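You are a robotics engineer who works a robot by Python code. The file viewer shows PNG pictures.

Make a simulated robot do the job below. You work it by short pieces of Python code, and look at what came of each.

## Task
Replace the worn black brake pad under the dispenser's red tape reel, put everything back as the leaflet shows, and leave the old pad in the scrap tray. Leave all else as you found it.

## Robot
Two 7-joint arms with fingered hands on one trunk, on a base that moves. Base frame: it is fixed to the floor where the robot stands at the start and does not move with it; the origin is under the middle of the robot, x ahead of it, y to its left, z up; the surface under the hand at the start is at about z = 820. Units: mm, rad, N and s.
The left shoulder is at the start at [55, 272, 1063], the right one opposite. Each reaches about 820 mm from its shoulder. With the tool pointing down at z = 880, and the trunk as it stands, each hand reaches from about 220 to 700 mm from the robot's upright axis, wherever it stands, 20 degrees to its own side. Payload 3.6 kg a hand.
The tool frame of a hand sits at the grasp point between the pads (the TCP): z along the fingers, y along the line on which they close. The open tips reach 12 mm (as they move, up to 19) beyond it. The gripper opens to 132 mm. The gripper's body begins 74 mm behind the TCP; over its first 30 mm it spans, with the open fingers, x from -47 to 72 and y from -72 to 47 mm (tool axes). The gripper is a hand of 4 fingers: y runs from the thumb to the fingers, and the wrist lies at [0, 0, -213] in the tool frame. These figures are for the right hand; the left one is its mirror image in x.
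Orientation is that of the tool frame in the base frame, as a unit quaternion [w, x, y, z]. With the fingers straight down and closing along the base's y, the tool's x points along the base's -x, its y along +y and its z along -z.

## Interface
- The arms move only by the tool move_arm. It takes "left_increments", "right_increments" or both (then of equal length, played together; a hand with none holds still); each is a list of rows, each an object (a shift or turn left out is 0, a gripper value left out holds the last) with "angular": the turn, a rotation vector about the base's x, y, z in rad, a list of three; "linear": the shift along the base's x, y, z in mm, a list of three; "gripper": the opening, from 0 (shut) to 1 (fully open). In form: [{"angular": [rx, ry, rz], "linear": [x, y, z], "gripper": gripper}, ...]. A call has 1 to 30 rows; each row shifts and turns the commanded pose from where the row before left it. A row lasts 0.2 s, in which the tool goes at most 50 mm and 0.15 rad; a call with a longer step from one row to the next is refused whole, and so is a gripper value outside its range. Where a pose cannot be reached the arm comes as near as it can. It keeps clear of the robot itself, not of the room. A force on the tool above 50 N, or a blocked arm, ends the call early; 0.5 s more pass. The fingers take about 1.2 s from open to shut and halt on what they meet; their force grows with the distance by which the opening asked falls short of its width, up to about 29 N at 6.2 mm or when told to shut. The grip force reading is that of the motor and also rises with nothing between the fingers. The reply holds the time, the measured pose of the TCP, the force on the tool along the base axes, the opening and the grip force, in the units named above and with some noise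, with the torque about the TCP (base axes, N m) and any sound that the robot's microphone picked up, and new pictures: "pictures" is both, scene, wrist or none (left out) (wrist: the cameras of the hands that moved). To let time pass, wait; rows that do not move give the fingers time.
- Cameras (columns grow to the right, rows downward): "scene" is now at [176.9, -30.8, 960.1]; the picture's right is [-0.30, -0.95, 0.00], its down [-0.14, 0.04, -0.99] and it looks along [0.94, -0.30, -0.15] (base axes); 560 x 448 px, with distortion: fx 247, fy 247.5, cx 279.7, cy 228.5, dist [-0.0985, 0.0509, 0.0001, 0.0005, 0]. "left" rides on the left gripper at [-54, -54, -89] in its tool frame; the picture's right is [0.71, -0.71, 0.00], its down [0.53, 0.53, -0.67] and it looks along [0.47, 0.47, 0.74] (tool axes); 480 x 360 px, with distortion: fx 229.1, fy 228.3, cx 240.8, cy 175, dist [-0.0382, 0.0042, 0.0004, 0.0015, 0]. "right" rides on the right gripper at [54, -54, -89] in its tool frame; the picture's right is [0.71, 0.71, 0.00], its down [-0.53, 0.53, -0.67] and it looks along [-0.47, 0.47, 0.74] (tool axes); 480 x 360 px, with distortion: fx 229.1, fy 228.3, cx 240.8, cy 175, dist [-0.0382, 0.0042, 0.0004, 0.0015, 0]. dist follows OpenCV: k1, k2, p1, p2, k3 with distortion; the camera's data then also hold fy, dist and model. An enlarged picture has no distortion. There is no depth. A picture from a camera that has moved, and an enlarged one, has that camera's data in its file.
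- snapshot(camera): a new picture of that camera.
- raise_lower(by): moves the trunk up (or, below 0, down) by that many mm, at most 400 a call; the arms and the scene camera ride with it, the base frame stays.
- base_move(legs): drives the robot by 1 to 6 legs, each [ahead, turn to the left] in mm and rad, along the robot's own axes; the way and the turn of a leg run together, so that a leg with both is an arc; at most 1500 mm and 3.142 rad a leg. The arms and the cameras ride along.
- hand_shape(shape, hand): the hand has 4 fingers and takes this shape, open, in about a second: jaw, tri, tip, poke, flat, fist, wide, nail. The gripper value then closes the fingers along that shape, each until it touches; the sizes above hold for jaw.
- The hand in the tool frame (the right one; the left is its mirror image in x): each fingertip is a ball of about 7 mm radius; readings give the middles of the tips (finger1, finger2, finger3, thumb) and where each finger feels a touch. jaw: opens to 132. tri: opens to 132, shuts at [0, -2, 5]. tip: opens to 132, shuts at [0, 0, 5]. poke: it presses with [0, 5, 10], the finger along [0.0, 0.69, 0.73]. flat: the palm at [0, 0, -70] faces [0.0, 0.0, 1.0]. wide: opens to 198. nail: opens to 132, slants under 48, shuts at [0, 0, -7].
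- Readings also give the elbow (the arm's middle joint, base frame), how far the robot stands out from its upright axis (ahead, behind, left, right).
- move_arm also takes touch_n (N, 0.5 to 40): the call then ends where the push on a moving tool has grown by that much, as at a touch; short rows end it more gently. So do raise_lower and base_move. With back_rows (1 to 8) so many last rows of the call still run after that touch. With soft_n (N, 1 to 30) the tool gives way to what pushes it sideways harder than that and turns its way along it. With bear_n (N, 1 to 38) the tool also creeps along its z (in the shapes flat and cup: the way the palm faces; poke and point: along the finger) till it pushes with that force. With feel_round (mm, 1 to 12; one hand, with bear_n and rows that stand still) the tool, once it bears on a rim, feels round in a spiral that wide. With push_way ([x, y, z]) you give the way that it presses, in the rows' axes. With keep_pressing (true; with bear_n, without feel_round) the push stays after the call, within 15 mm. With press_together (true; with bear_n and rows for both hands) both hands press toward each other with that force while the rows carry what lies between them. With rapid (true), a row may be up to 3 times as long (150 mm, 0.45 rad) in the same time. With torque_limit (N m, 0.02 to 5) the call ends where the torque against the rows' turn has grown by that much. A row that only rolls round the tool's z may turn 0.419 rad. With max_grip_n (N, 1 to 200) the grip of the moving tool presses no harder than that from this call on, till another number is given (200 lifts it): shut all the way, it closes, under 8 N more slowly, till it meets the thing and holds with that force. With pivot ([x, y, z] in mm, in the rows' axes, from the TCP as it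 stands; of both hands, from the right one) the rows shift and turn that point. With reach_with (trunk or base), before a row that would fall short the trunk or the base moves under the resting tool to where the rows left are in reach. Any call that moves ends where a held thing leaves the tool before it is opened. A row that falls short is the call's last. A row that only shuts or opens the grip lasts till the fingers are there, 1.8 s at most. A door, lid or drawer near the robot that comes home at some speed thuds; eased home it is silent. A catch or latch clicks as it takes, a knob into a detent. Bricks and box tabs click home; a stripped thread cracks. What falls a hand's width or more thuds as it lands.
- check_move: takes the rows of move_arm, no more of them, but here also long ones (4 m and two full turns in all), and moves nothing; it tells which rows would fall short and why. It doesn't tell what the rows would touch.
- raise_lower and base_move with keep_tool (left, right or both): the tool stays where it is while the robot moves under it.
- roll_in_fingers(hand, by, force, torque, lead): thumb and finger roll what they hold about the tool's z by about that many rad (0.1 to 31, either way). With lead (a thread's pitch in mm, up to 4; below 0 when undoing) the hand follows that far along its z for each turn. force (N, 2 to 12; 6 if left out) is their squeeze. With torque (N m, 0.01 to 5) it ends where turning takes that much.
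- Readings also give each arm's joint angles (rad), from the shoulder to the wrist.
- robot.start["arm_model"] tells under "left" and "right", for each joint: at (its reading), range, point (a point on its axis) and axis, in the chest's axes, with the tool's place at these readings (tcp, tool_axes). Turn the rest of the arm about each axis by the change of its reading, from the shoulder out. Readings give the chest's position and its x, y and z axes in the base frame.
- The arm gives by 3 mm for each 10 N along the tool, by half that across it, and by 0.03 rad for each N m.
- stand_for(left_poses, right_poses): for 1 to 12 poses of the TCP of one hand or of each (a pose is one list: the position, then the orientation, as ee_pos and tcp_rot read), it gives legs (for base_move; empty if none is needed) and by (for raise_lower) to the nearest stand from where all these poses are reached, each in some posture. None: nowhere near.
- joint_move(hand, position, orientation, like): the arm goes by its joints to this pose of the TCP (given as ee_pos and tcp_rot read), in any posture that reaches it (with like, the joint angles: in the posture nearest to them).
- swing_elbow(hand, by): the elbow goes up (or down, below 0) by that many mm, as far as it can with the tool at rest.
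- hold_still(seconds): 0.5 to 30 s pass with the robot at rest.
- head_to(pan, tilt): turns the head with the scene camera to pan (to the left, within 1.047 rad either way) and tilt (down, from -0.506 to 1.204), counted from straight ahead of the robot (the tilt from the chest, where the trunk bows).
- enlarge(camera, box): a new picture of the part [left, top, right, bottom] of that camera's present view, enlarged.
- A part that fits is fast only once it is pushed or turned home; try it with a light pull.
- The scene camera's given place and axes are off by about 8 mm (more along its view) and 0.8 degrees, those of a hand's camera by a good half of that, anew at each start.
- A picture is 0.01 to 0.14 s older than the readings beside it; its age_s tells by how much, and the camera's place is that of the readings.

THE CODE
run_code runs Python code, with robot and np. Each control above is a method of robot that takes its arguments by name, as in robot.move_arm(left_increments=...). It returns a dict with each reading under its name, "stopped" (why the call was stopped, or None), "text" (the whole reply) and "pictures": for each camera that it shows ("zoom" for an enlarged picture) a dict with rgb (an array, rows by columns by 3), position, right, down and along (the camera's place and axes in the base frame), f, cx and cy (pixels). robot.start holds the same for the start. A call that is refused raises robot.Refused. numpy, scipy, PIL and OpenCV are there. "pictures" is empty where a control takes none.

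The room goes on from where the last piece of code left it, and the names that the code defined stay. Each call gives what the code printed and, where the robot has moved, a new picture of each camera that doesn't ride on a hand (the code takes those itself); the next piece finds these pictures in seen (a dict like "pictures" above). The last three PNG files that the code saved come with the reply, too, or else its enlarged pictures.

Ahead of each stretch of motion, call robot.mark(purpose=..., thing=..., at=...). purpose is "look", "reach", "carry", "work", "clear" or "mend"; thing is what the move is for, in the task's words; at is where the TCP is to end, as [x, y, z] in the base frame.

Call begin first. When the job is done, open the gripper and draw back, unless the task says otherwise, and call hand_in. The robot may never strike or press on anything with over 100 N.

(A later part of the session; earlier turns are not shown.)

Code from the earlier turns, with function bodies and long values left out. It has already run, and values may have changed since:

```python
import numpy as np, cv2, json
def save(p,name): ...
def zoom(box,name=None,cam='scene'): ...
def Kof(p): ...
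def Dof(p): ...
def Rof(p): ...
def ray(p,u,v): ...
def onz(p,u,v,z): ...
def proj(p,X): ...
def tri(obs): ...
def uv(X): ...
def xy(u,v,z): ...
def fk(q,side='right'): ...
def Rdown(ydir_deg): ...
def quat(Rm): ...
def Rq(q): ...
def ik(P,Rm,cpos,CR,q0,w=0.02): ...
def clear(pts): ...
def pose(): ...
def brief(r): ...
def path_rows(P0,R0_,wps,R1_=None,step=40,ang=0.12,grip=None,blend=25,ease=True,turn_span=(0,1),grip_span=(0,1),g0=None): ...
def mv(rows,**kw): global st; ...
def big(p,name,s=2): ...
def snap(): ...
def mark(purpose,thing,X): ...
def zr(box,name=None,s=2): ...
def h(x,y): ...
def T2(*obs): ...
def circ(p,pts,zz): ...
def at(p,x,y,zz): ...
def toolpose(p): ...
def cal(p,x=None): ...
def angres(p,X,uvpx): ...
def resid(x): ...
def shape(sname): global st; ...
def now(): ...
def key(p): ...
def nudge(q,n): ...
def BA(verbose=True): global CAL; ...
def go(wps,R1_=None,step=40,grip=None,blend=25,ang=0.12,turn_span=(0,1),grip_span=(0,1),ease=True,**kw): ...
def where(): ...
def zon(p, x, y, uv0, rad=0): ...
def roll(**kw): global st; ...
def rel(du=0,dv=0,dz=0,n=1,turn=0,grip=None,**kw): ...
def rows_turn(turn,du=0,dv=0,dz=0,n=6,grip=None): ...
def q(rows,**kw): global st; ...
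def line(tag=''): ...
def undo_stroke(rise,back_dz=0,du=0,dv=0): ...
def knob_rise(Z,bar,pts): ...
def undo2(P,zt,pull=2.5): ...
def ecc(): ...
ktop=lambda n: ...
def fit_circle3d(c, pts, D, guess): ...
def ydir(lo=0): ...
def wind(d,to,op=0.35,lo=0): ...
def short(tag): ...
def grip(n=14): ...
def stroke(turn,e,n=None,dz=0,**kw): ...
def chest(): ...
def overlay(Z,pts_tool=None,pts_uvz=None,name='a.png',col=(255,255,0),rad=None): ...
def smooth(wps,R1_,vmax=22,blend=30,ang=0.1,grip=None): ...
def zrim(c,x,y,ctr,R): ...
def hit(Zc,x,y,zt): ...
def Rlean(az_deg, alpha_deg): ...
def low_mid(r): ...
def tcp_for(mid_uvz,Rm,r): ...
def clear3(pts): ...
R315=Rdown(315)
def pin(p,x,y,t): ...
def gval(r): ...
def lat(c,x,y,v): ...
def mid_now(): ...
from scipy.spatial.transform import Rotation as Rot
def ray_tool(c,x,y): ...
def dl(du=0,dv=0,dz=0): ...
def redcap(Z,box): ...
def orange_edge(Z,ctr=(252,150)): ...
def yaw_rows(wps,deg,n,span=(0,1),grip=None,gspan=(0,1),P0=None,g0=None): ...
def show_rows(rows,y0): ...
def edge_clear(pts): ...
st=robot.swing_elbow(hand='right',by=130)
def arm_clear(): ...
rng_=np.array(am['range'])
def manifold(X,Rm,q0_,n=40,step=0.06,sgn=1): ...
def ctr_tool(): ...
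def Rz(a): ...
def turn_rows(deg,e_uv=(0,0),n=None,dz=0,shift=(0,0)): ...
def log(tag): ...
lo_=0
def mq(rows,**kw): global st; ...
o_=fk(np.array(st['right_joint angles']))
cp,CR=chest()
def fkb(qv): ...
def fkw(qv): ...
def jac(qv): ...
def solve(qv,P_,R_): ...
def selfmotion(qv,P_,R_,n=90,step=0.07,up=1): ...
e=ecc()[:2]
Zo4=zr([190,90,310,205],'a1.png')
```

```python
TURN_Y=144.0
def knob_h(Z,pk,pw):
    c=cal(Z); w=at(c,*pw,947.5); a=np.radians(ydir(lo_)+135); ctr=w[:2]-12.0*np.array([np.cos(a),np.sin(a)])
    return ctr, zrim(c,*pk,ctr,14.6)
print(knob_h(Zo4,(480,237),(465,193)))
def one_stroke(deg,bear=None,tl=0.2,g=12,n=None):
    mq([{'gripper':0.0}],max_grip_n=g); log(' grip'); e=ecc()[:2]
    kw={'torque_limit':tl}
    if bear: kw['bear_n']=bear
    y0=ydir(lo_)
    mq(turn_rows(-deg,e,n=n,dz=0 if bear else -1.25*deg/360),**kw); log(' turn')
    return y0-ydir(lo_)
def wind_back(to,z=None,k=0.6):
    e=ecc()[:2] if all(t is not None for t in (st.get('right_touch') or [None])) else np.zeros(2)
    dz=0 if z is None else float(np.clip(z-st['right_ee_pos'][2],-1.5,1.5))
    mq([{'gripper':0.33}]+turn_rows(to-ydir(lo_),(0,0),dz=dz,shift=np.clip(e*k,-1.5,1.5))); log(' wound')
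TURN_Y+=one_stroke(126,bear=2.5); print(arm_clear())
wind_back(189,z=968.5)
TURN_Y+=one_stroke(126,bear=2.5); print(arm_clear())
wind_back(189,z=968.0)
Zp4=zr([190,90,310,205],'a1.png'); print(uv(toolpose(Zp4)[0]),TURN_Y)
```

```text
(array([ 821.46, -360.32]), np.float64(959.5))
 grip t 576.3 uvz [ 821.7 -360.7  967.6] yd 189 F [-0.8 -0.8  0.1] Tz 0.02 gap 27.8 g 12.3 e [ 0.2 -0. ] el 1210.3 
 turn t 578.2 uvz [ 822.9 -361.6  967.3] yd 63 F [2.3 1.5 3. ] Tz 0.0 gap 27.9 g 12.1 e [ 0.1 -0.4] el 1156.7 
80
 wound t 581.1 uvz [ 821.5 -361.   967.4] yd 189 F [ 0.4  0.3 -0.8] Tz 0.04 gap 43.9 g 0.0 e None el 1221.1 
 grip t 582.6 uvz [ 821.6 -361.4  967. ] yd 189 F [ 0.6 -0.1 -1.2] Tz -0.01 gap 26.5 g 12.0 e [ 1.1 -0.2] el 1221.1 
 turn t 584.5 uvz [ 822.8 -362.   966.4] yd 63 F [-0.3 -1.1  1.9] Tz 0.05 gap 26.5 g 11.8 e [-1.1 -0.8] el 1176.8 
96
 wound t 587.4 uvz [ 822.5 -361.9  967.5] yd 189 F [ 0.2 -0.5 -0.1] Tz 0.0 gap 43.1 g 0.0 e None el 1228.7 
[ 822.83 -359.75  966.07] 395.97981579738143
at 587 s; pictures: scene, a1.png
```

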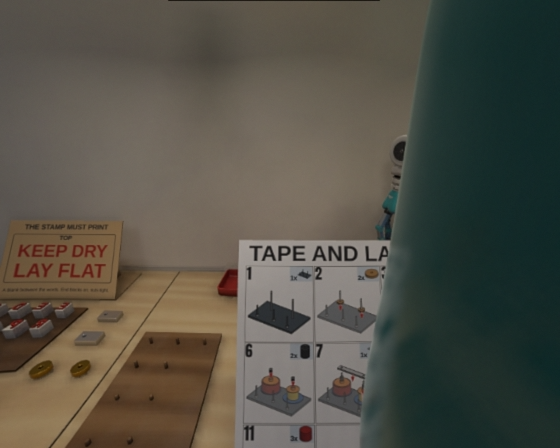

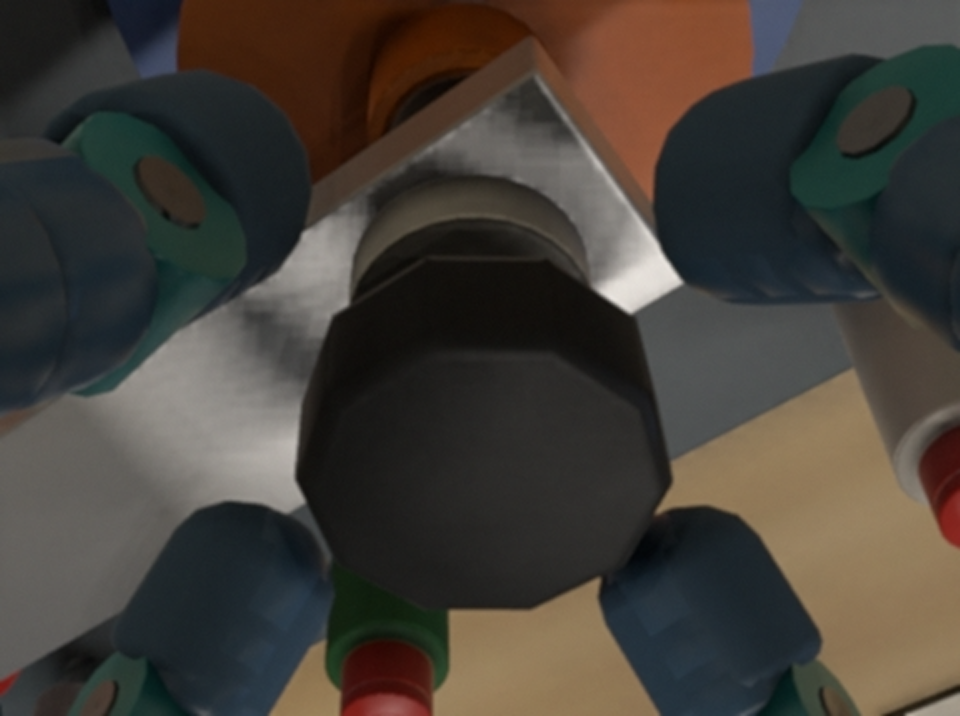

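```python
def run_down(total,upto,hi,deg,z0,g=9,n=None,tl=0.15):
    while total+deg<=upto:
        total+=one_stroke(deg,tl=tl,g=g,n=n)
        ac=arm_clear(); Fs=np.linalg.norm(st['right_force'][:2])
        print('   total',round(total),'clear',ac)
        if st['stopped'] or Fs>6 or ac<68: return total,False
        wind_back(hi,z=z0-1.25*total/360)
        if st['stopped']: return total,False
    return total,True
TURN_Y,ok=run_down(TURN_Y,1200,189,132,968.8)
Zq4=zr([190,90,310,205],'a1.png'); print(uv(toolpose(Zq4)[0]),TURN_Y,ok)
```

```text
grip t 588.9 uvz [ 822.7 -361.7  967.4] yd 189 F [0.8 0.3 0.8] Tz 0.02 gap 25.3 g 9.4 e [-1.5 -0.2] el 1228.5 
 turn t 590.9 uvz [ 821.6 -362.8  966.2] yd 57 F [2.3 2.  0.7] Tz 0.03 gap 25.3 g 9.5 e [1.  1.5] el 1173.8 
   total 528 clear 96
 wound t 593.9 uvz [ 821.9 -361.2  966.1] yd 189 F [0.5 0.2 0.4] Tz -0.02 gap 43.1 g 0.1 e None el 1228.7 
 grip t 595.4 uvz [ 822.1 -360.9  966.2] yd 189 F [ 0.8  0.6 -0.7] Tz -0.03 gap 26.6 g 6.3 e [ 0.9 -0.1] el 1228.7 
 turn t 597.4 uvz [ 822.7 -361.9  966.9] yd 57 F [ 1.4 -0.5  0.4] Tz 0.0 gap 27.2 g 7.1 e [-0.5 -0.2] el 1179.9 
   total 660 clear 98
 wound t 600.3 uvz [ 823.4 -362.6  965.9] yd 189 F [-0.7 -0.2 -0.1] Tz 0.01 gap 43.4 g 0.0 e None el 1227.6 
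 grip t 601.8 uvz [ 823.6 -362.7  965.7] yd 189 F [ 0.5 -0.6 -0.1] Tz -0.03 gap 26.1 g 6.7 e [-0.9  0.5] el 1227.6 
 turn t 603.7 uvz [ 821.3 -360.6  965.2] yd 57 F [-1.6 -0.4 -0.2] Tz 0.02 gap 26.0 g 8.9 e [1.1 0.1] el 1178.3 
   total 792 clear 96
 wound t 606.5 uvz [ 822.4 -360.7  966.4] yd 189 F [-0.5  0.  -0.5] Tz 0.02 gap 42.2 g 0.1 e None el 1230.7 
 grip t 607.6 uvz [ 822.4 -361.2  966.2] yd 189 F [2.6 0.4 1.4] Tz 0.02 gap 25.0 g 8.9 e [ 0.7 -0.4] el 1232.5 
 turn t 609.5 uvz [ 823.9 -361.2  964.4] yd 57 F [-0.1  0.4  1.3] Tz 0.04 gap 24.7 g 9.3 e [-0.1 -0.1] el 1175.3 
   total 924 clear 98
 wound t 612.4 uvz [ 824.2 -360.7  966.6] yd 189 F [ 0.7  0.  -0.2] Tz 0.0 gap 44.4 g 0.0 e None el 1233.4 
 grip t 613.7 uvz [ 824.2 -360.4  966.8] yd 189 F [-1.1  0.8  0.6] Tz -0.02 gap 25.6 g 6.3 e [-1.3 -0.1] el 1233.4 
 turn t 615.5 uvz [ 823.  -362.6  966.2] yd 57 F [1.9 2.  2.1] Tz 0.02 gap 25.5 g 9.4 e [0.6 1.4] el 1181.2 
   total 1056 clear 101
 wound t 618.4 uvz [ 822.6 -362.6  963.4] yd 189 F [-0.1 -0.3 -0.2] Tz 0.02 gap 43.5 g 0.1 e None el 1232.9 
 grip t 619.7 uvz [ 823.  -362.3  963.6] yd 189 F [ 1.  -0.3 -0.1] Tz -0.03 gap 27.2 g 6.2 e [-0.4  0.2] el 1232.9 
 turn t 621.6 uvz [ 822.1 -362.2  963.3] yd 57 F [ 4.5 -0.9 -0.3] Tz 0.03 gap 27.0 g 8.7 e [0.4 0.1] el 1176.4 
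   total 1188 clear 99
 wound t 625.3 uvz [ 821.1 -360.   964.4] yd 189 F [ 0.1 -0.5 -0.4] Tz 0.0 gap 43.3 g 0.0 e None el 1230.4 
[ 821.44 -361.46  963.26] 1187.5861434260034 True
at 625 s; pictures: scene, a1.png
```

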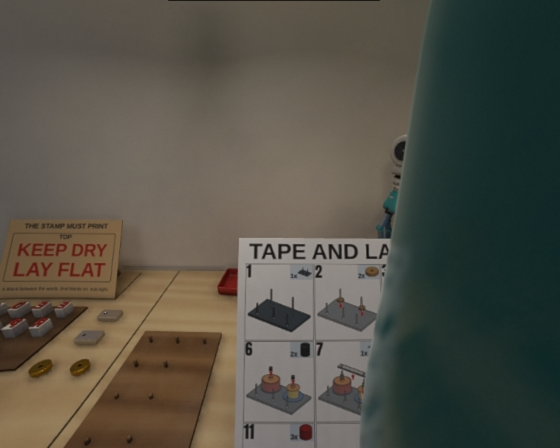

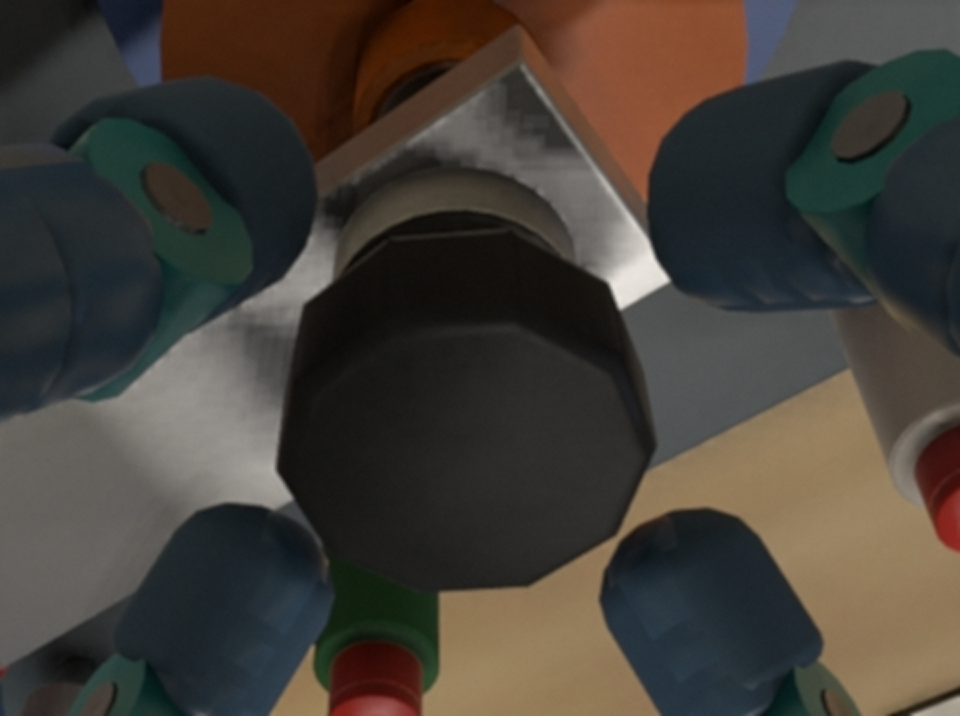

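```python
TURN_Y,ok=run_down(TURN_Y,2250,189,132,968.3,n=10,tl=0.15)
Zq4=zr([190,90,310,205],'a1.png'); print(uv(toolpose(Zq4)[0]),TURN_Y,ok)
```

```text
grip t 626.6 uvz [ 821.2 -359.5  964.7] yd 189 F [0.9 1.  0.6] Tz -0.01 gap 29.5 g 7.3 e [ 1.6 -1.1] el 1232.3 
 turn t 629.1 uvz [ 824.2 -360.4  964.9] yd 57 F [-1.5  3.1  0.4] Tz 0.02 gap 28.6 g 9.3 e [-1.9 -0.4] el 1180.4 
   total 1319 clear 102
 wound t 632.0 uvz [ 823.3 -362.8  962.7] yd 189 F [0.7 0.  0.6] Tz 0.0 gap 43.9 g 0.1 e None el 1234.1 
 grip t 633.3 uvz [ 822.1 -361.4  963.5] yd 189 F [0.2 1.5 0.5] Tz 0.01 gap 28.4 g 6.8 e [-0.7  1. ] el 1230.7 
 turn t 635.9 uvz [ 821.3 -360.7  962.9] yd 66 F [-0.9 -0.4  1.7] Tz -0.22 gap 27.4 g 8.5 e [ 1.2 -0.1] el 1185.9 stopped in row 10 (right hand): the torque grew by the amount asked; the commanded pose is now the measured one
   total 1442 clear 107
[ 823.15 -361.76  962.18] 1442.2219687565744 False
at 636 s; pictures: scene, a1.png
```

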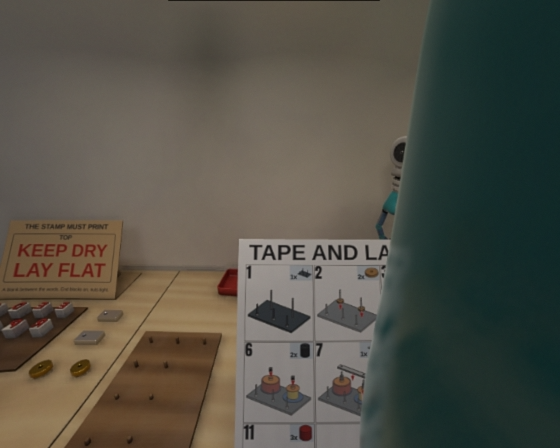

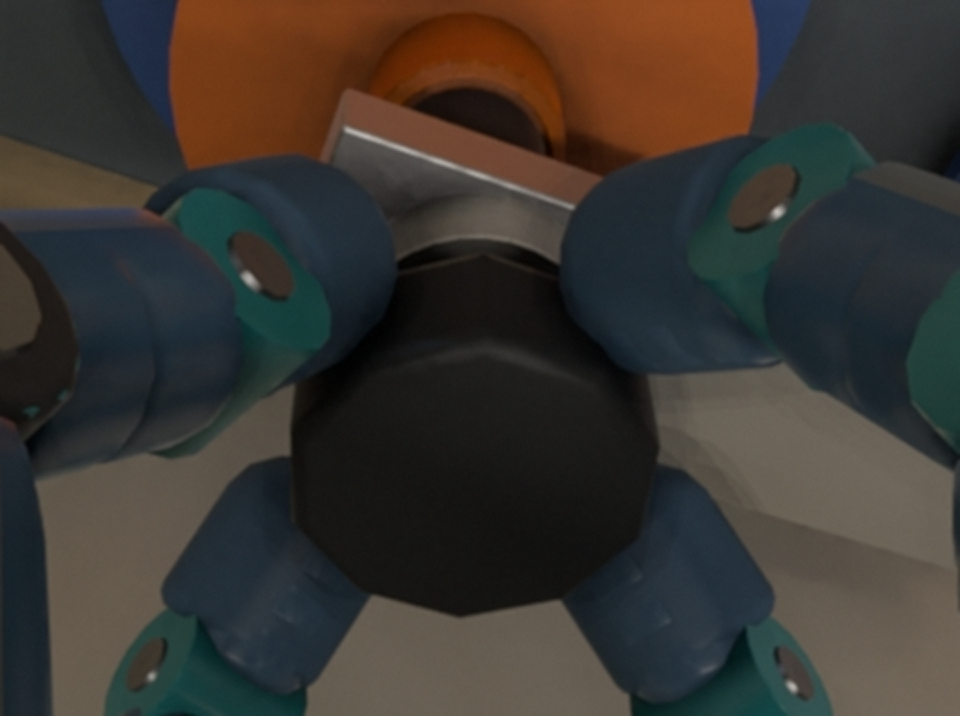

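```python
wind_back(135,z=963.0)
Zr4=zr([190,90,310,205],'a0.png'); print(uv(toolpose(Zr4)[0]))
mq([{'gripper':0.0},{},{}],max_grip_n=16); log(' grip'); print(st['right_torque'],st['right_mean force'])
e=ecc()[:2]; y0=ydir(0)
mq(turn_rows(-66,e,n=22),torque_limit=0.4); log(' tighten'); print(y0-ydir(0),st['right_torque'],arm_clear())
Zr5=zr([190,90,310,205],'a1.png')
```

```text
wound t 638.2 uvz [ 822.  -361.3  962.8] yd 135 F [-0.3 -0.3  0.1] Tz -0.01 gap 45.4 g 0.0 e None el 1218.5 
[ 823.17 -360.76  962.95]
 grip t 639.8 uvz [ 822.  -362.9  962.8] yd 135 F [-0.5  0.2 -0.1] Tz 0.02 gap 29.2 g 11.1 e [0.6 0.1] el 1218.5 
[-0.01, 0.02, 0.02] [-0.07, -0.29, 0.2]
 tighten t 641.2 uvz [ 822.3 -362.9  962.7] yd 127 F [-0.6 -2.1  2. ] Tz 0.3 gap 28.6 g 15.8 e [0.4 0.2] el 1210.5 stopped in row 4 (right hand): the torque grew by the amount asked; the commanded pose is now the measured one
7.910529829010471 [-0.01, 0.02, 0.3] 132
at 641 s; pictures: scene, a0.png, a1.png
```

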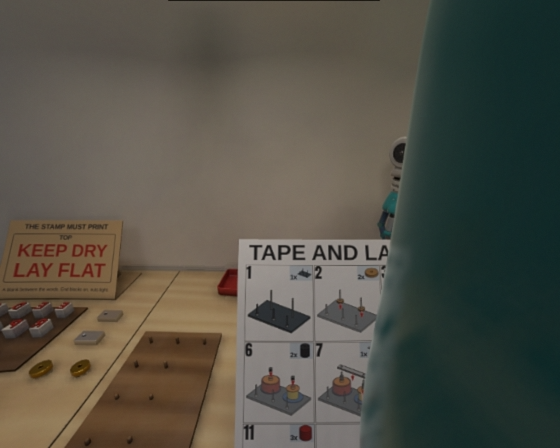

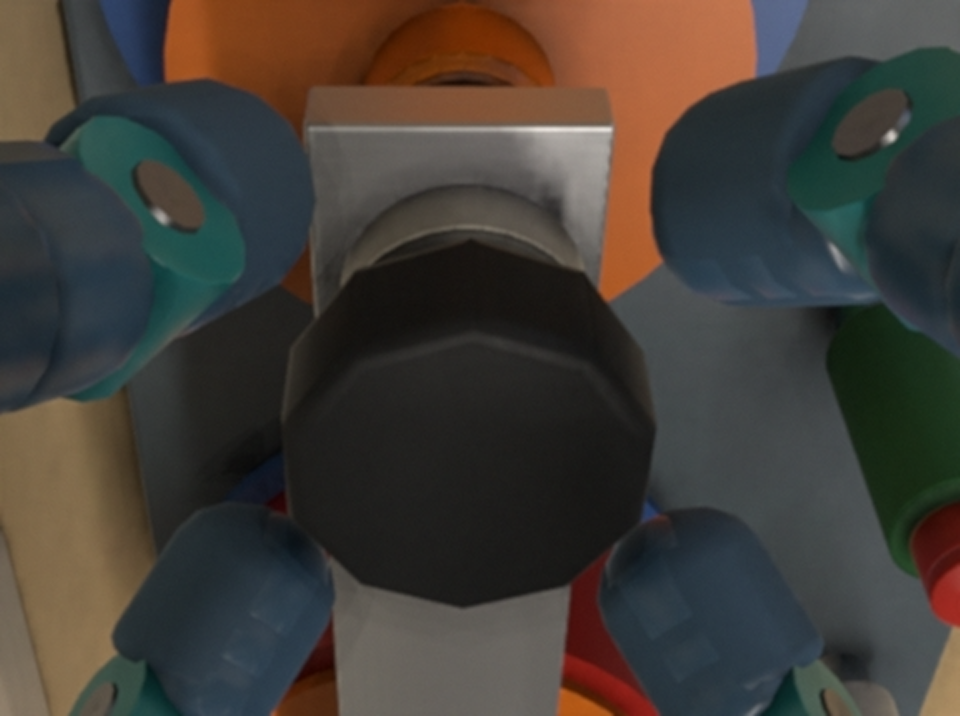

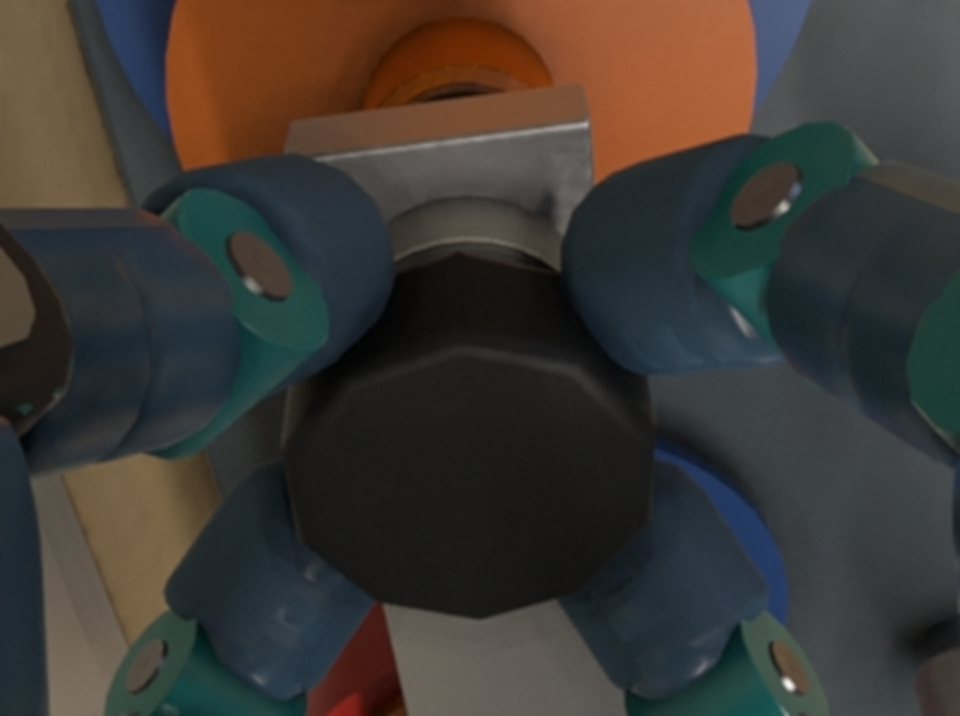

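```python
c=cal(Zr4)
w=at(c,465,228,947.5); print('washer near',w,'bar end',at(c,307,126,941),at(c,612,126,941))
pts=[(283,420),(288,510),(360,583),(466,606),(572,583),(643,515),(656,428),(590,358),(474,330),(355,355)]
for zz in (966,967,968): print(zz,circ(c,pts,zz))
y0=ydir(0)
mq(turn_rows(-12,ecc()[:2],n=12),torque_limit=0.17); log(' nudge'); print(y0-ydir(0),st['right_torque'])
Zr6=zr([190,90,310,205],'a1.png')
```

```text
washer near [ 824.27 -371.8   947.5 ] bar end [ 838.34 -378.02  941.  ] [ 811.36 -378.43  941.  ]
966 (array([ 823.98, -358.56]), np.float64(31.5), 0.39)
967 (array([ 824.03, -359.4 ]), np.float64(31.1), 0.39)
968 (array([ 824.07, -360.24]), np.float64(30.8), 0.38)
 nudge t 642.4 uvz [ 822.2 -362.9  962.7] yd 126 F [-0.2 -1.4  2.7] Tz 0.5 gap 28.6 g 16.1 e [ 0.3 -0. ] el 1212.1 stopped in row 4 (right hand): the torque grew by the amount asked; the commanded pose is now the measured one
1.3963610439714955 [0.0, 0.02, 0.5]
at 642 s; pictures: scene, a1.png
```

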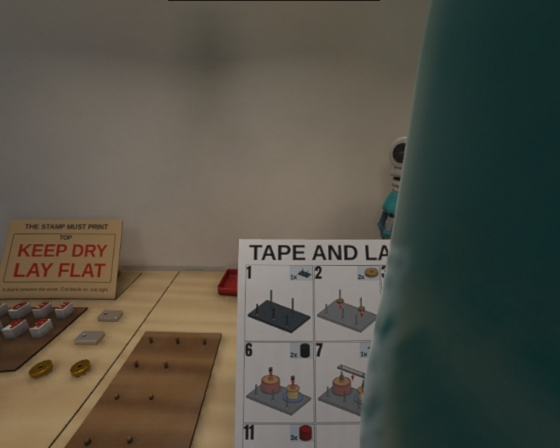

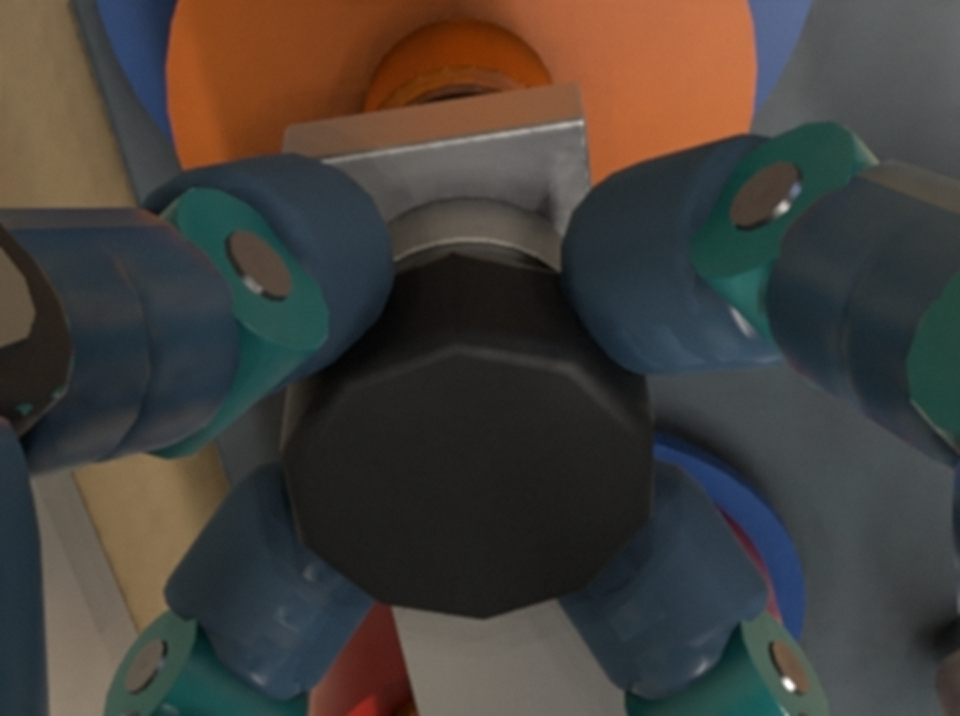

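```python
mark('clear','black knob',[822,-361,1015])
mq([{'gripper':0.34},{'linear':[0,0,8]},{'linear':[0,0,22]},{'linear':[0,0,20]}],max_grip_n=10); log('up')
Zs4=zr([150,20,350,205],'a1.png')
y0=ydir(0)
rows=yaw_rows([[785,-335,1020],[745,-190,1020],[733,-107,1005]],315-y0,24,span=(0,0.98))
r=robot.check_move(right_increments=rows); print(r['text'])
show_rows(rows,y0)
cp,CR=chest()
qv=np.array(st['right_joint angles']); Pp,Rp=now(); Pp=Pp.copy()
for r_ in rows:
    Pp=Pp+np.array(r_['linear']); Rp=Rz(r_['angular'][2])@Rp; qv=solve(qv,Pp,Rp)
print(np.round(qv,2),np.round(fkw(qv)[2][3]),edge_clear(fkw(qv)[2]))
for o in selfmotion(qv,Pp,Rp,n=70)[::4]: print(np.round(o[0],2),np.round(o[1]),o[2],o[3])
```

```text
up t 644.6 uvz [ 821.7 -361.8 1012.6] yd 125 F [0.3 0.6 0.4] Tz -0.03 gap 44.9 g 0.0 e None el 1235.0 
every row is in reach
right fingertips at the last pose, as now bent (base frame): [[733.0, -199.0, 1000.0], [727.0, -239.0, 1000.0], [686.0, -233.0, 999.0], [692.0, -192.0, 1000.0]]
[ 816. -358. 1013.] 133 cam 813 -464
[ 807. -351. 1015.] 141 cam 818 -456
[ 797. -344. 1017.] 149 cam 823 -447
[ 789. -335. 1019.] 157 cam 829 -433
[ 783. -325. 1020.] 166 cam 837 -417
[ 779. -314. 1020.] 174 cam 845 -397
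[ 776. -302. 1020.] 182 cam 853 -375
[ 773. -290. 1020.] 190 cam 859 -351
[ 769. -278. 1020.] 198 cam 864 -327
[ 766. -266. 1020.] 206 cam 866 -301
[ 763. -255. 1020.] 214 cam 867 -275
[ 760. -243. 1020.] 222 cam 865 -248
[ 756. -231. 1020.] 230 cam 862 -221
[ 753. -219. 1020.] 238 cam 856 -195
[ 750. -207. 1020.] 246 cam 849 -169
[ 747. -195. 1020.] 254 cam 839 -143
[ 744. -183. 1018.] 262 cam 828 -119
[ 742. -171. 1017.] 270 cam 817 -96
[ 741. -159. 1014.] 279 cam 804 -74
[ 739. -147. 1012.] 287 cam 789 -54
[ 737. -135. 1010.] 295 cam 774 -36
[ 735. -123. 1008.] 303 cam 758 -20
[ 734. -113. 1006.] 311 cam 742 -7
[ 733. -107. 1005.] 315 cam 733 -1
[-0.01  1.51 -0.19  1.96 -1.7   1.41 -0.91] [ 604. -484. 1267.] 186
[-0.01  1.51 -0.19  1.96 -1.7   1.41 -0.91] [ 604. -484. 1267.] 186 True
[ 0.08  1.63 -0.37  1.97 -1.63  1.28 -0.89] [ 609. -477. 1301.] 202 True
[ 0.23  1.7  -0.57  1.98 -1.58  1.19 -0.89] [ 612. -470. 1324.] 202 True
[ 0.39  1.75 -0.78  1.99 -1.55  1.13 -0.89] [ 614. -464. 1339.] 202 True
[ 0.57  1.77 -0.99  1.99 -1.54  1.08 -0.89] [ 615. -459. 1350.] 202 True
[ 0.76  1.79 -1.2   2.   -1.53  1.05 -0.89] [ 616. -455. 1358.] 202 True
[ 0.94  1.79 -1.4   2.   -1.52  1.02 -0.89] [ 617. -451. 1365.] 202 True
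[ 1.13  1.8  -1.61  2.01 -1.52  1.   -0.89] [ 618. -447. 1371.] 202 True
[ 1.31  1.79 -1.82  2.   -1.51  0.97 -0.9 ] [ 618. -443. 1377.] 202 True
[ 1.5   1.78 -2.03  2.   -1.51  0.94 -0.9 ] [ 619. -438. 1384.] 202 True
[ 1.68  1.76 -2.24  1.99 -1.49  0.91 -0.9 ] [ 620. -432. 1392.] 202 True
[ 1.85  1.73 -2.44  1.98 -1.47  0.86 -0.91] [ 621. -424. 1402.] 202 True
[ 2.01  1.68 -2.65  1.97 -1.43  0.79 -0.92] [ 622. -411. 1416.] 202 False
[ 2.14  1.59 -2.84  1.97 -1.35  0.69 -0.95] [ 623. -390. 1435.] 202 False
[ 2.2   1.47 -3.    1.96 -1.22  0.57 -1.01] [ 622. -362. 1454.] 202 False
[ 2.22  1.36 -3.1   1.96 -1.05  0.45 -1.12] [ 621. -332. 1470.] 202 False
[ 2.22  1.26 -3.17  1.96 -0.86  0.37 -1.26] [ 618. -306. 1479.] 202 False
[ 2.22  1.19 -3.22  1.96 -0.66  0.32 -1.43] [ 616. -286. 1484.] 202 False
at 645 s; pictures: scene, a1.png
```

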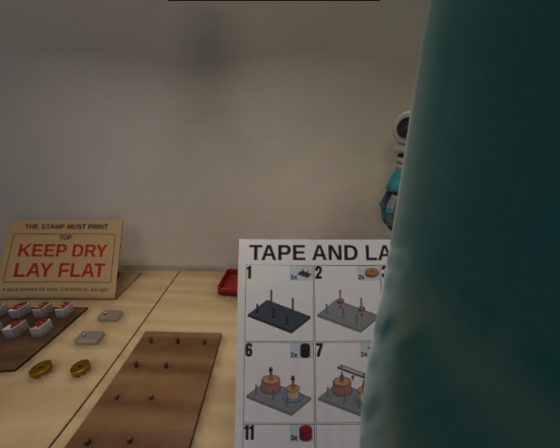

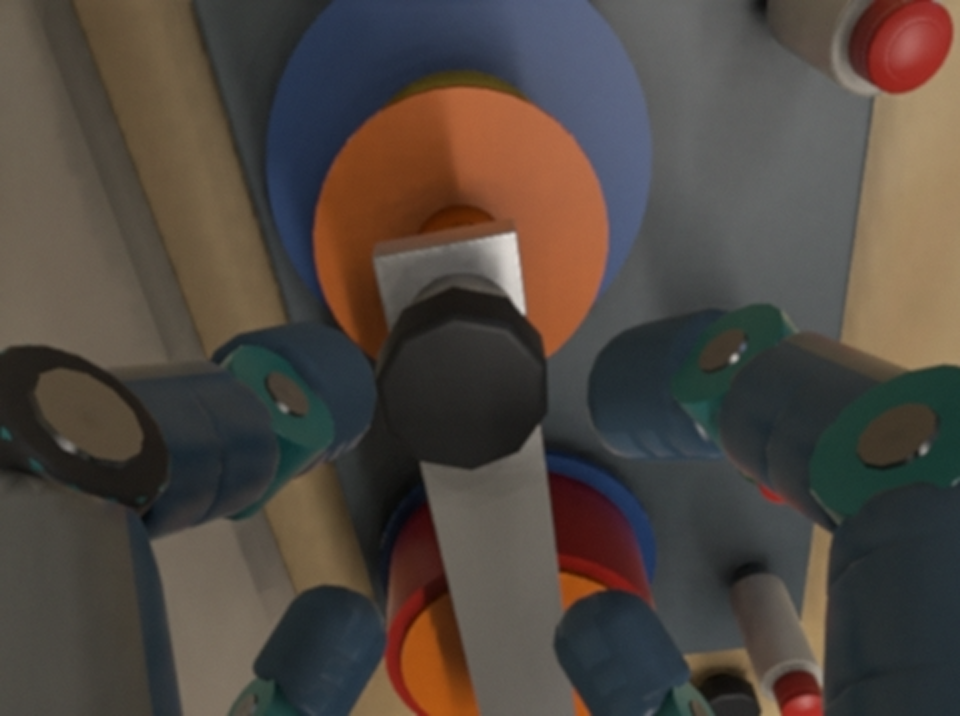

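```python
mark('reach','black knob',[733,-106.5,838])
rows=yaw_rows([[785,-335,1020],[745,-190,1018],[733,-112,985],[733,-106.5,950]],315-y0,25,span=(0,0.92))
print(max(abs(r_['angular'][2]) for r_ in rows))
lo_=100
mq(rows); log('over knob R'); print(st['right_elbow'],st['right_joint angles'],arm_clear())
cp,CR=chest(); qv=np.array(st['right_joint angles'])
for z_ in (930,900,870,838):
    qv=solve(qv,np.array(xy(733,-106.5,z_)),R315); print(z_,np.round(fkw(qv)[2][3]),edge_clear(fkw(qv)[2]))
```

```text
0.14407171398929064
over knob R t 650.1 uvz [ 732.9 -106.2  949.7] yd 315 F [-0.3  0.3 -0.5] Tz 0.03 gap 44.9 g 0.1 e None el 1230.6 
[598.5, -477.4, 1230.6] [0.017, 1.391, -0.291, 1.899, -1.833, 1.363, -0.925] 160
930 [ 599. -475. 1215.] 151
900 [ 596. -470. 1196.] 137
870 [ 592. -464. 1177.] 123
838 [ 587. -456. 1158.] 107
at 650 s; pictures: scene
```

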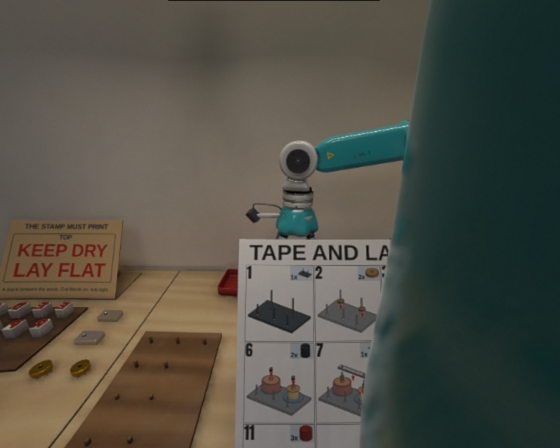

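```python
mq([{'linear':[0,0,d_],'gripper':gval(28.5)} for d_ in (-14,-26,-24,-12)]+[{}]); log('hover'); print(st['right_elbow'],arm_clear())
Zt4=zr([170,70,330,210],'a1.png'); print(uv(toolpose(Zt4)[0]))
```

```text
hover t 651.2 uvz [ 732.3 -106.   874.4] yd 315 F [0.1 0.1 0. ] Tz 0.03 gap 43.6 g 0.0 e None el 1181.8 
[592.4, -467.7, 1181.8] 126
[ 732.35 -106.61  873.34]
at 651 s; pictures: scene, a1.png
```

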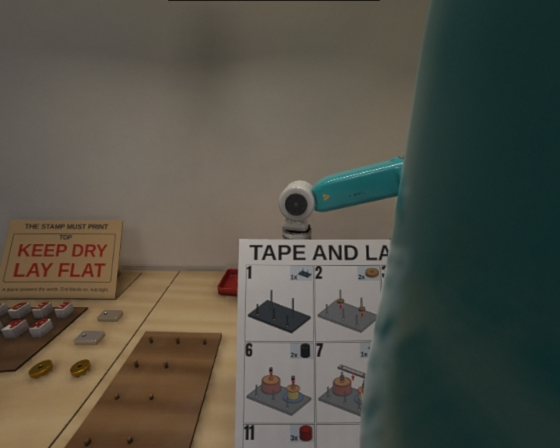

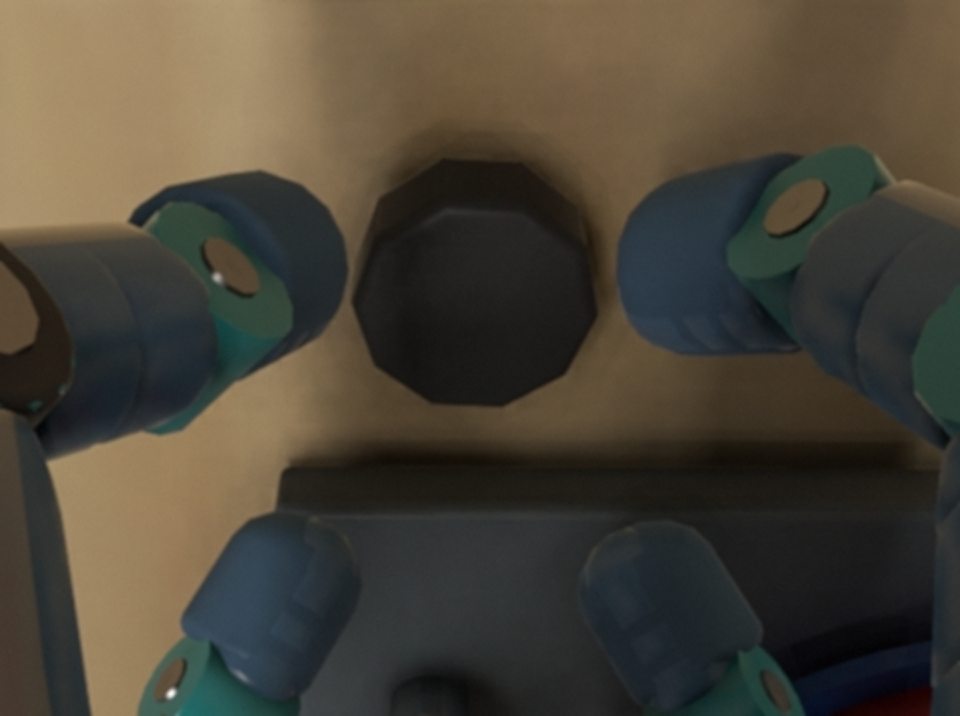

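```python
c=cal(Zt4)
pts=[(353,303),(373,364),(430,403),(503,406),(566,371),(598,312),(583,250),(527,211),(446,207),(378,240)]
cc=circ(c,pts,841); print(cc,'base edge',at(c,480,515,835.5),at(c,480,465,823))
d_=np.array([cc[0][0],cc[0][1],837.8])-np.array([732.3,-106.3,873.9]); print(d_)
mq([{'linear':dl(d_[0]*a,d_[1]*a,d_[2]*b)} for a,b in [(0.5,0.2),(0.5,0.36),(0,0.3),(0,0.14)]]+[{'gripper':0.0},{}],max_grip_n=10)
log('grip'); print(st['right_fingertips'],st['right_touch'],arm_clear())
Zu4=zr([190,110,310,205],'a1.png'); print(uv(toolpose(Zu4)[0]))
```

```text
(array([ 732.75, -108.11]), np.float64(30.3), 0.29) base edge [ 734.7  -146.49  835.5 ] [ 735.01 -146.69  823.  ]
[  0.45  -1.81 -36.1 ]
grip t 653.6 uvz [ 733.3 -107.7  838.1] yd 315 F [-0.2 -0.2  0.5] Tz -0.04 gap 25.8 g 9.6 e [ 0.5 -0. ] el 1159.8 
[[19.1, 0.0, 4.8], [0.7, 20.3, 4.6], [-18.7, 0.4, 5.2], [0.7, -19.6, 5.0]] [[16.0, 0.0, 5.3], [0.2, 15.5, 4.7], [-15.2, -0.1, 4.5], [0.3, -14.8, 4.7]] 106
[ 732.53 -108.71  838.82]
at 654 s; pictures: scene, a1.png
```

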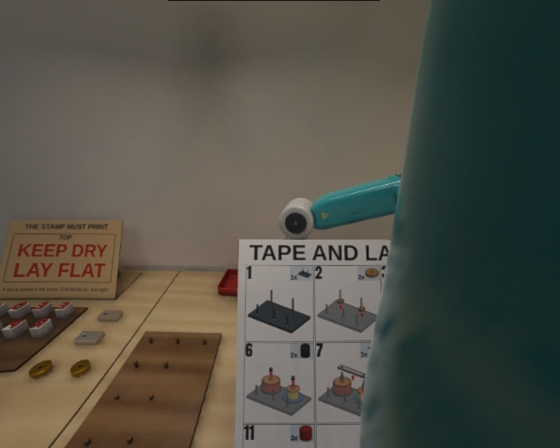

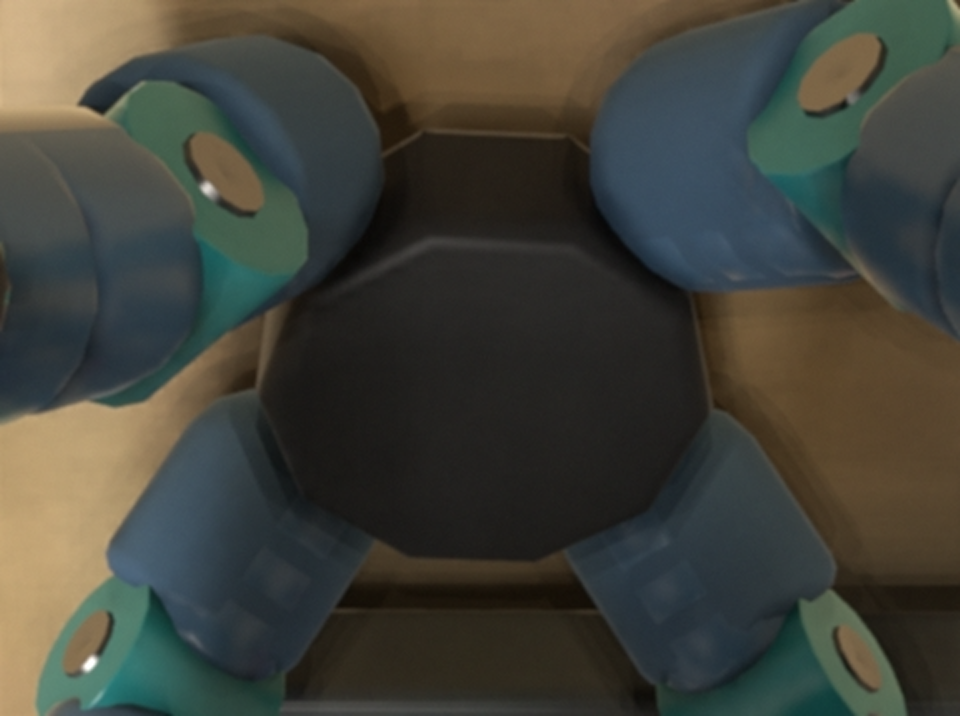

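```python
mark('carry','black knob',[822,-217,971])
rows=yaw_rows([[733,-108,930],[765,-148,1005],[810,-203,1012],[821.8,-217,1002]],77,13,span=(0.1,0.95))
print(max(abs(r_['angular'][2]) for r_ in rows))
mq(rows+[{}]); log('over R'); print(st['right_elbow'],st['right_joint angles'],arm_clear())
Zv4=zr([190,70,310,205],'a1.png'); print(uv(toolpose(Zv4)[0]))
```

```text
0.12162022841951448
over R t 656.7 uvz [ 821.5 -217.1 1001.5] yd 392 F [-0.2  0.2 -0.7] Tz -0.03 gap 25.8 g 9.7 e [0.3 0.5] el 1327.7 
[577.6, -513.4, 1327.7] [-0.508, 1.698, 0.08, 1.642, -1.431, 1.159, -2.73] 224
[ 822.35 -217.23  999.58]
at 657 s; pictures: scene, a1.png
```

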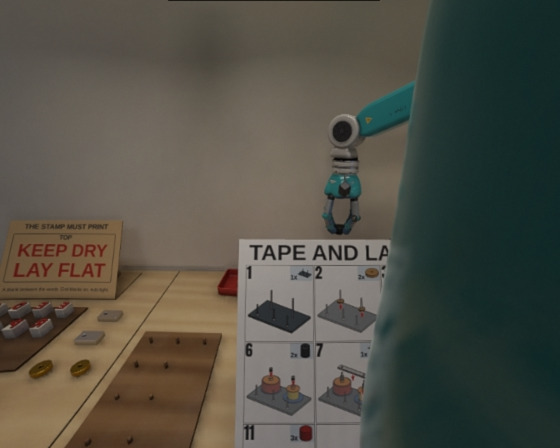

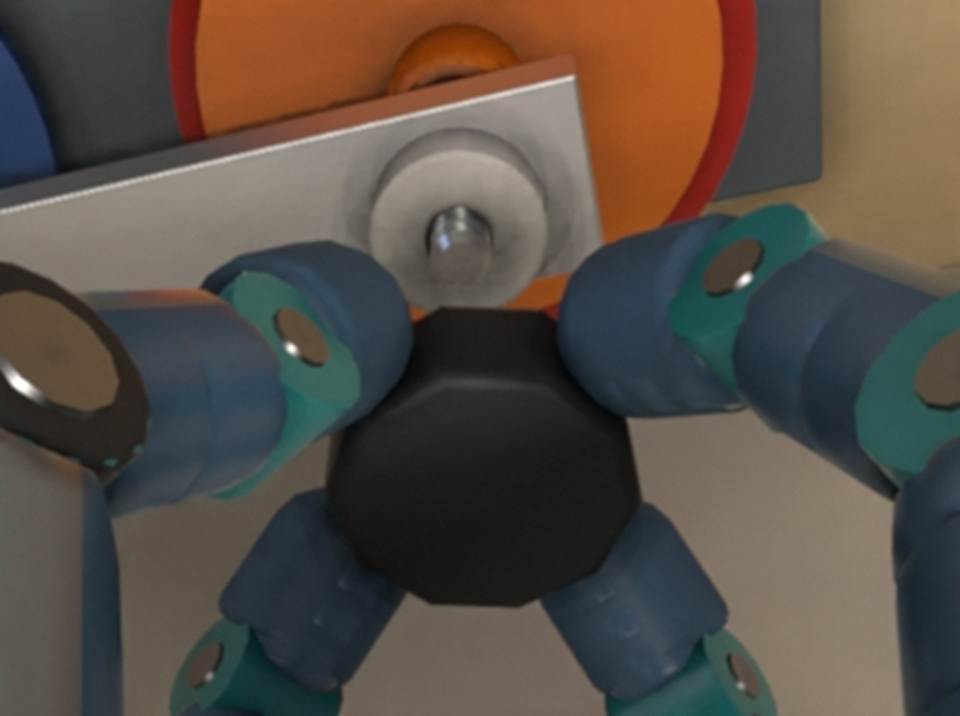

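```python
c=cal(Zv4); Pp,Rp=toolpose(Zv4); Tl=uv(Pp)
tip=at(c,462,259,955.5); ws=circ(c,[(370,230),(547,222),(459,150),(395,175),(522,172),(397,287),(525,285)],947.5)
print('tip',tip,'washer',ws)
pts=[(328,497),(362,566),(435,603),(522,606),(606,572),(643,500),(625,430),(540,387),(440,385),(340,432)]
for dz in (2,3): print(dz,circ(c,pts,Tl[2]+dz))
kc=Tl[:2]+ecc()[:2]; print('by touch',kc,Rp[:,2]*1000)
```

```text
tip [ 821.24 -218.03  955.5 ] washer (array([ 821.82, -218.42]), np.float64(23.3), 0.12)
2 (array([ 824.01, -216.81]), np.float64(30.8), 0.6)
3 (array([ 823.21, -216.68]), np.float64(30.5), 0.6)
by touch [ 822.67 -216.7 ] [  -9.52   -1.48 -999.95]
at 657 s; pictures: none, as the robot has not moved
```

```python
mq([{'linear':dl(-0.7,-0.6,-6)},{'linear':dl(-0.7,-0.6,-9)},{'linear':dl(0,0,-6)},{'linear':dl(0,0,-3)}]+[{'linear':dl(0,0,-1)}]*12,touch_n=3)
log('on tip')
Zw4=zr([190,90,310,205],'a1.png'); print(uv(toolpose(Zw4)[0]))
```

```text
on tip t 659.7 uvz [ 822.  -217.3  970.6] yd 392 F [ 1.2 -1.3 -1.5] Tz -0.01 gap 25.6 g 10.6 e [0.4 0.6] el 1308.1 stopped in row 11 (right hand): the force on the tool changed by as much as was asked; the commanded pose now lies on the row's line, as far along as the tool got
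[ 821.95 -218.36  971.87]
at 660 s; pictures: scene, a1.png
```

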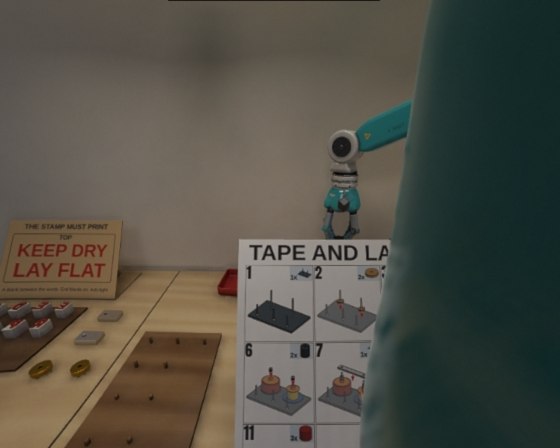

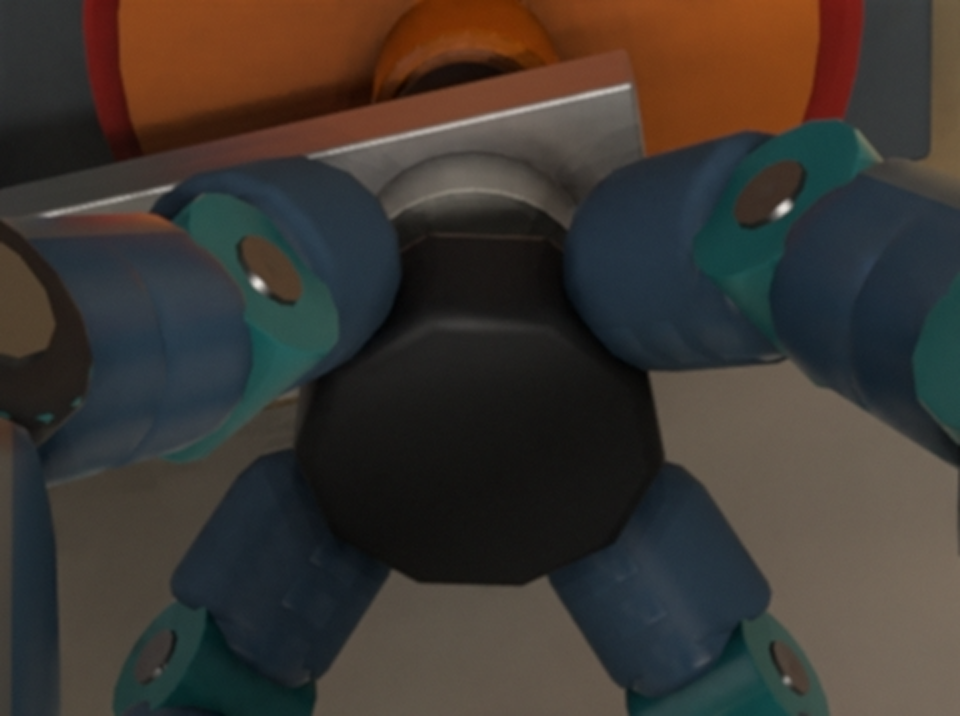

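```python
mark('work','black knob',[822,-218,964])
y0=ydir(lo_)
mq(turn_rows(-131,ecc()[:2],n=9,shift=(0.3,-0.3)),bear_n=3,torque_limit=0.2); log('stroke1'); print(arm_clear())
TURN_R=y0-ydir(lo_)
Zx4=zr([190,90,310,205],'a0.png')
if st['stopped'] is None:
    wind_back(392,z=970.2)
    Zx5=zr([190,90,310,205],'a1.png'); print(uv(toolpose(Zx5)[0]))
```

```text
stroke1 t 662.3 uvz [ 821.  -217.3  970.5] yd 261 F [-1.4 -2.3  1.7] Tz 0.01 gap 25.6 g 9.6 e [ 0.6 -0.6] el 1320.6 
219
 wound t 665.2 uvz [ 821.5 -217.4  970. ] yd 392 F [ 0.  -0.3  0.1] Tz -0.02 gap 42.4 g 0.1 e None el 1306.9 
[ 823.16 -217.44  969.06]
at 665 s; pictures: scene, a0.png, a1.png
```

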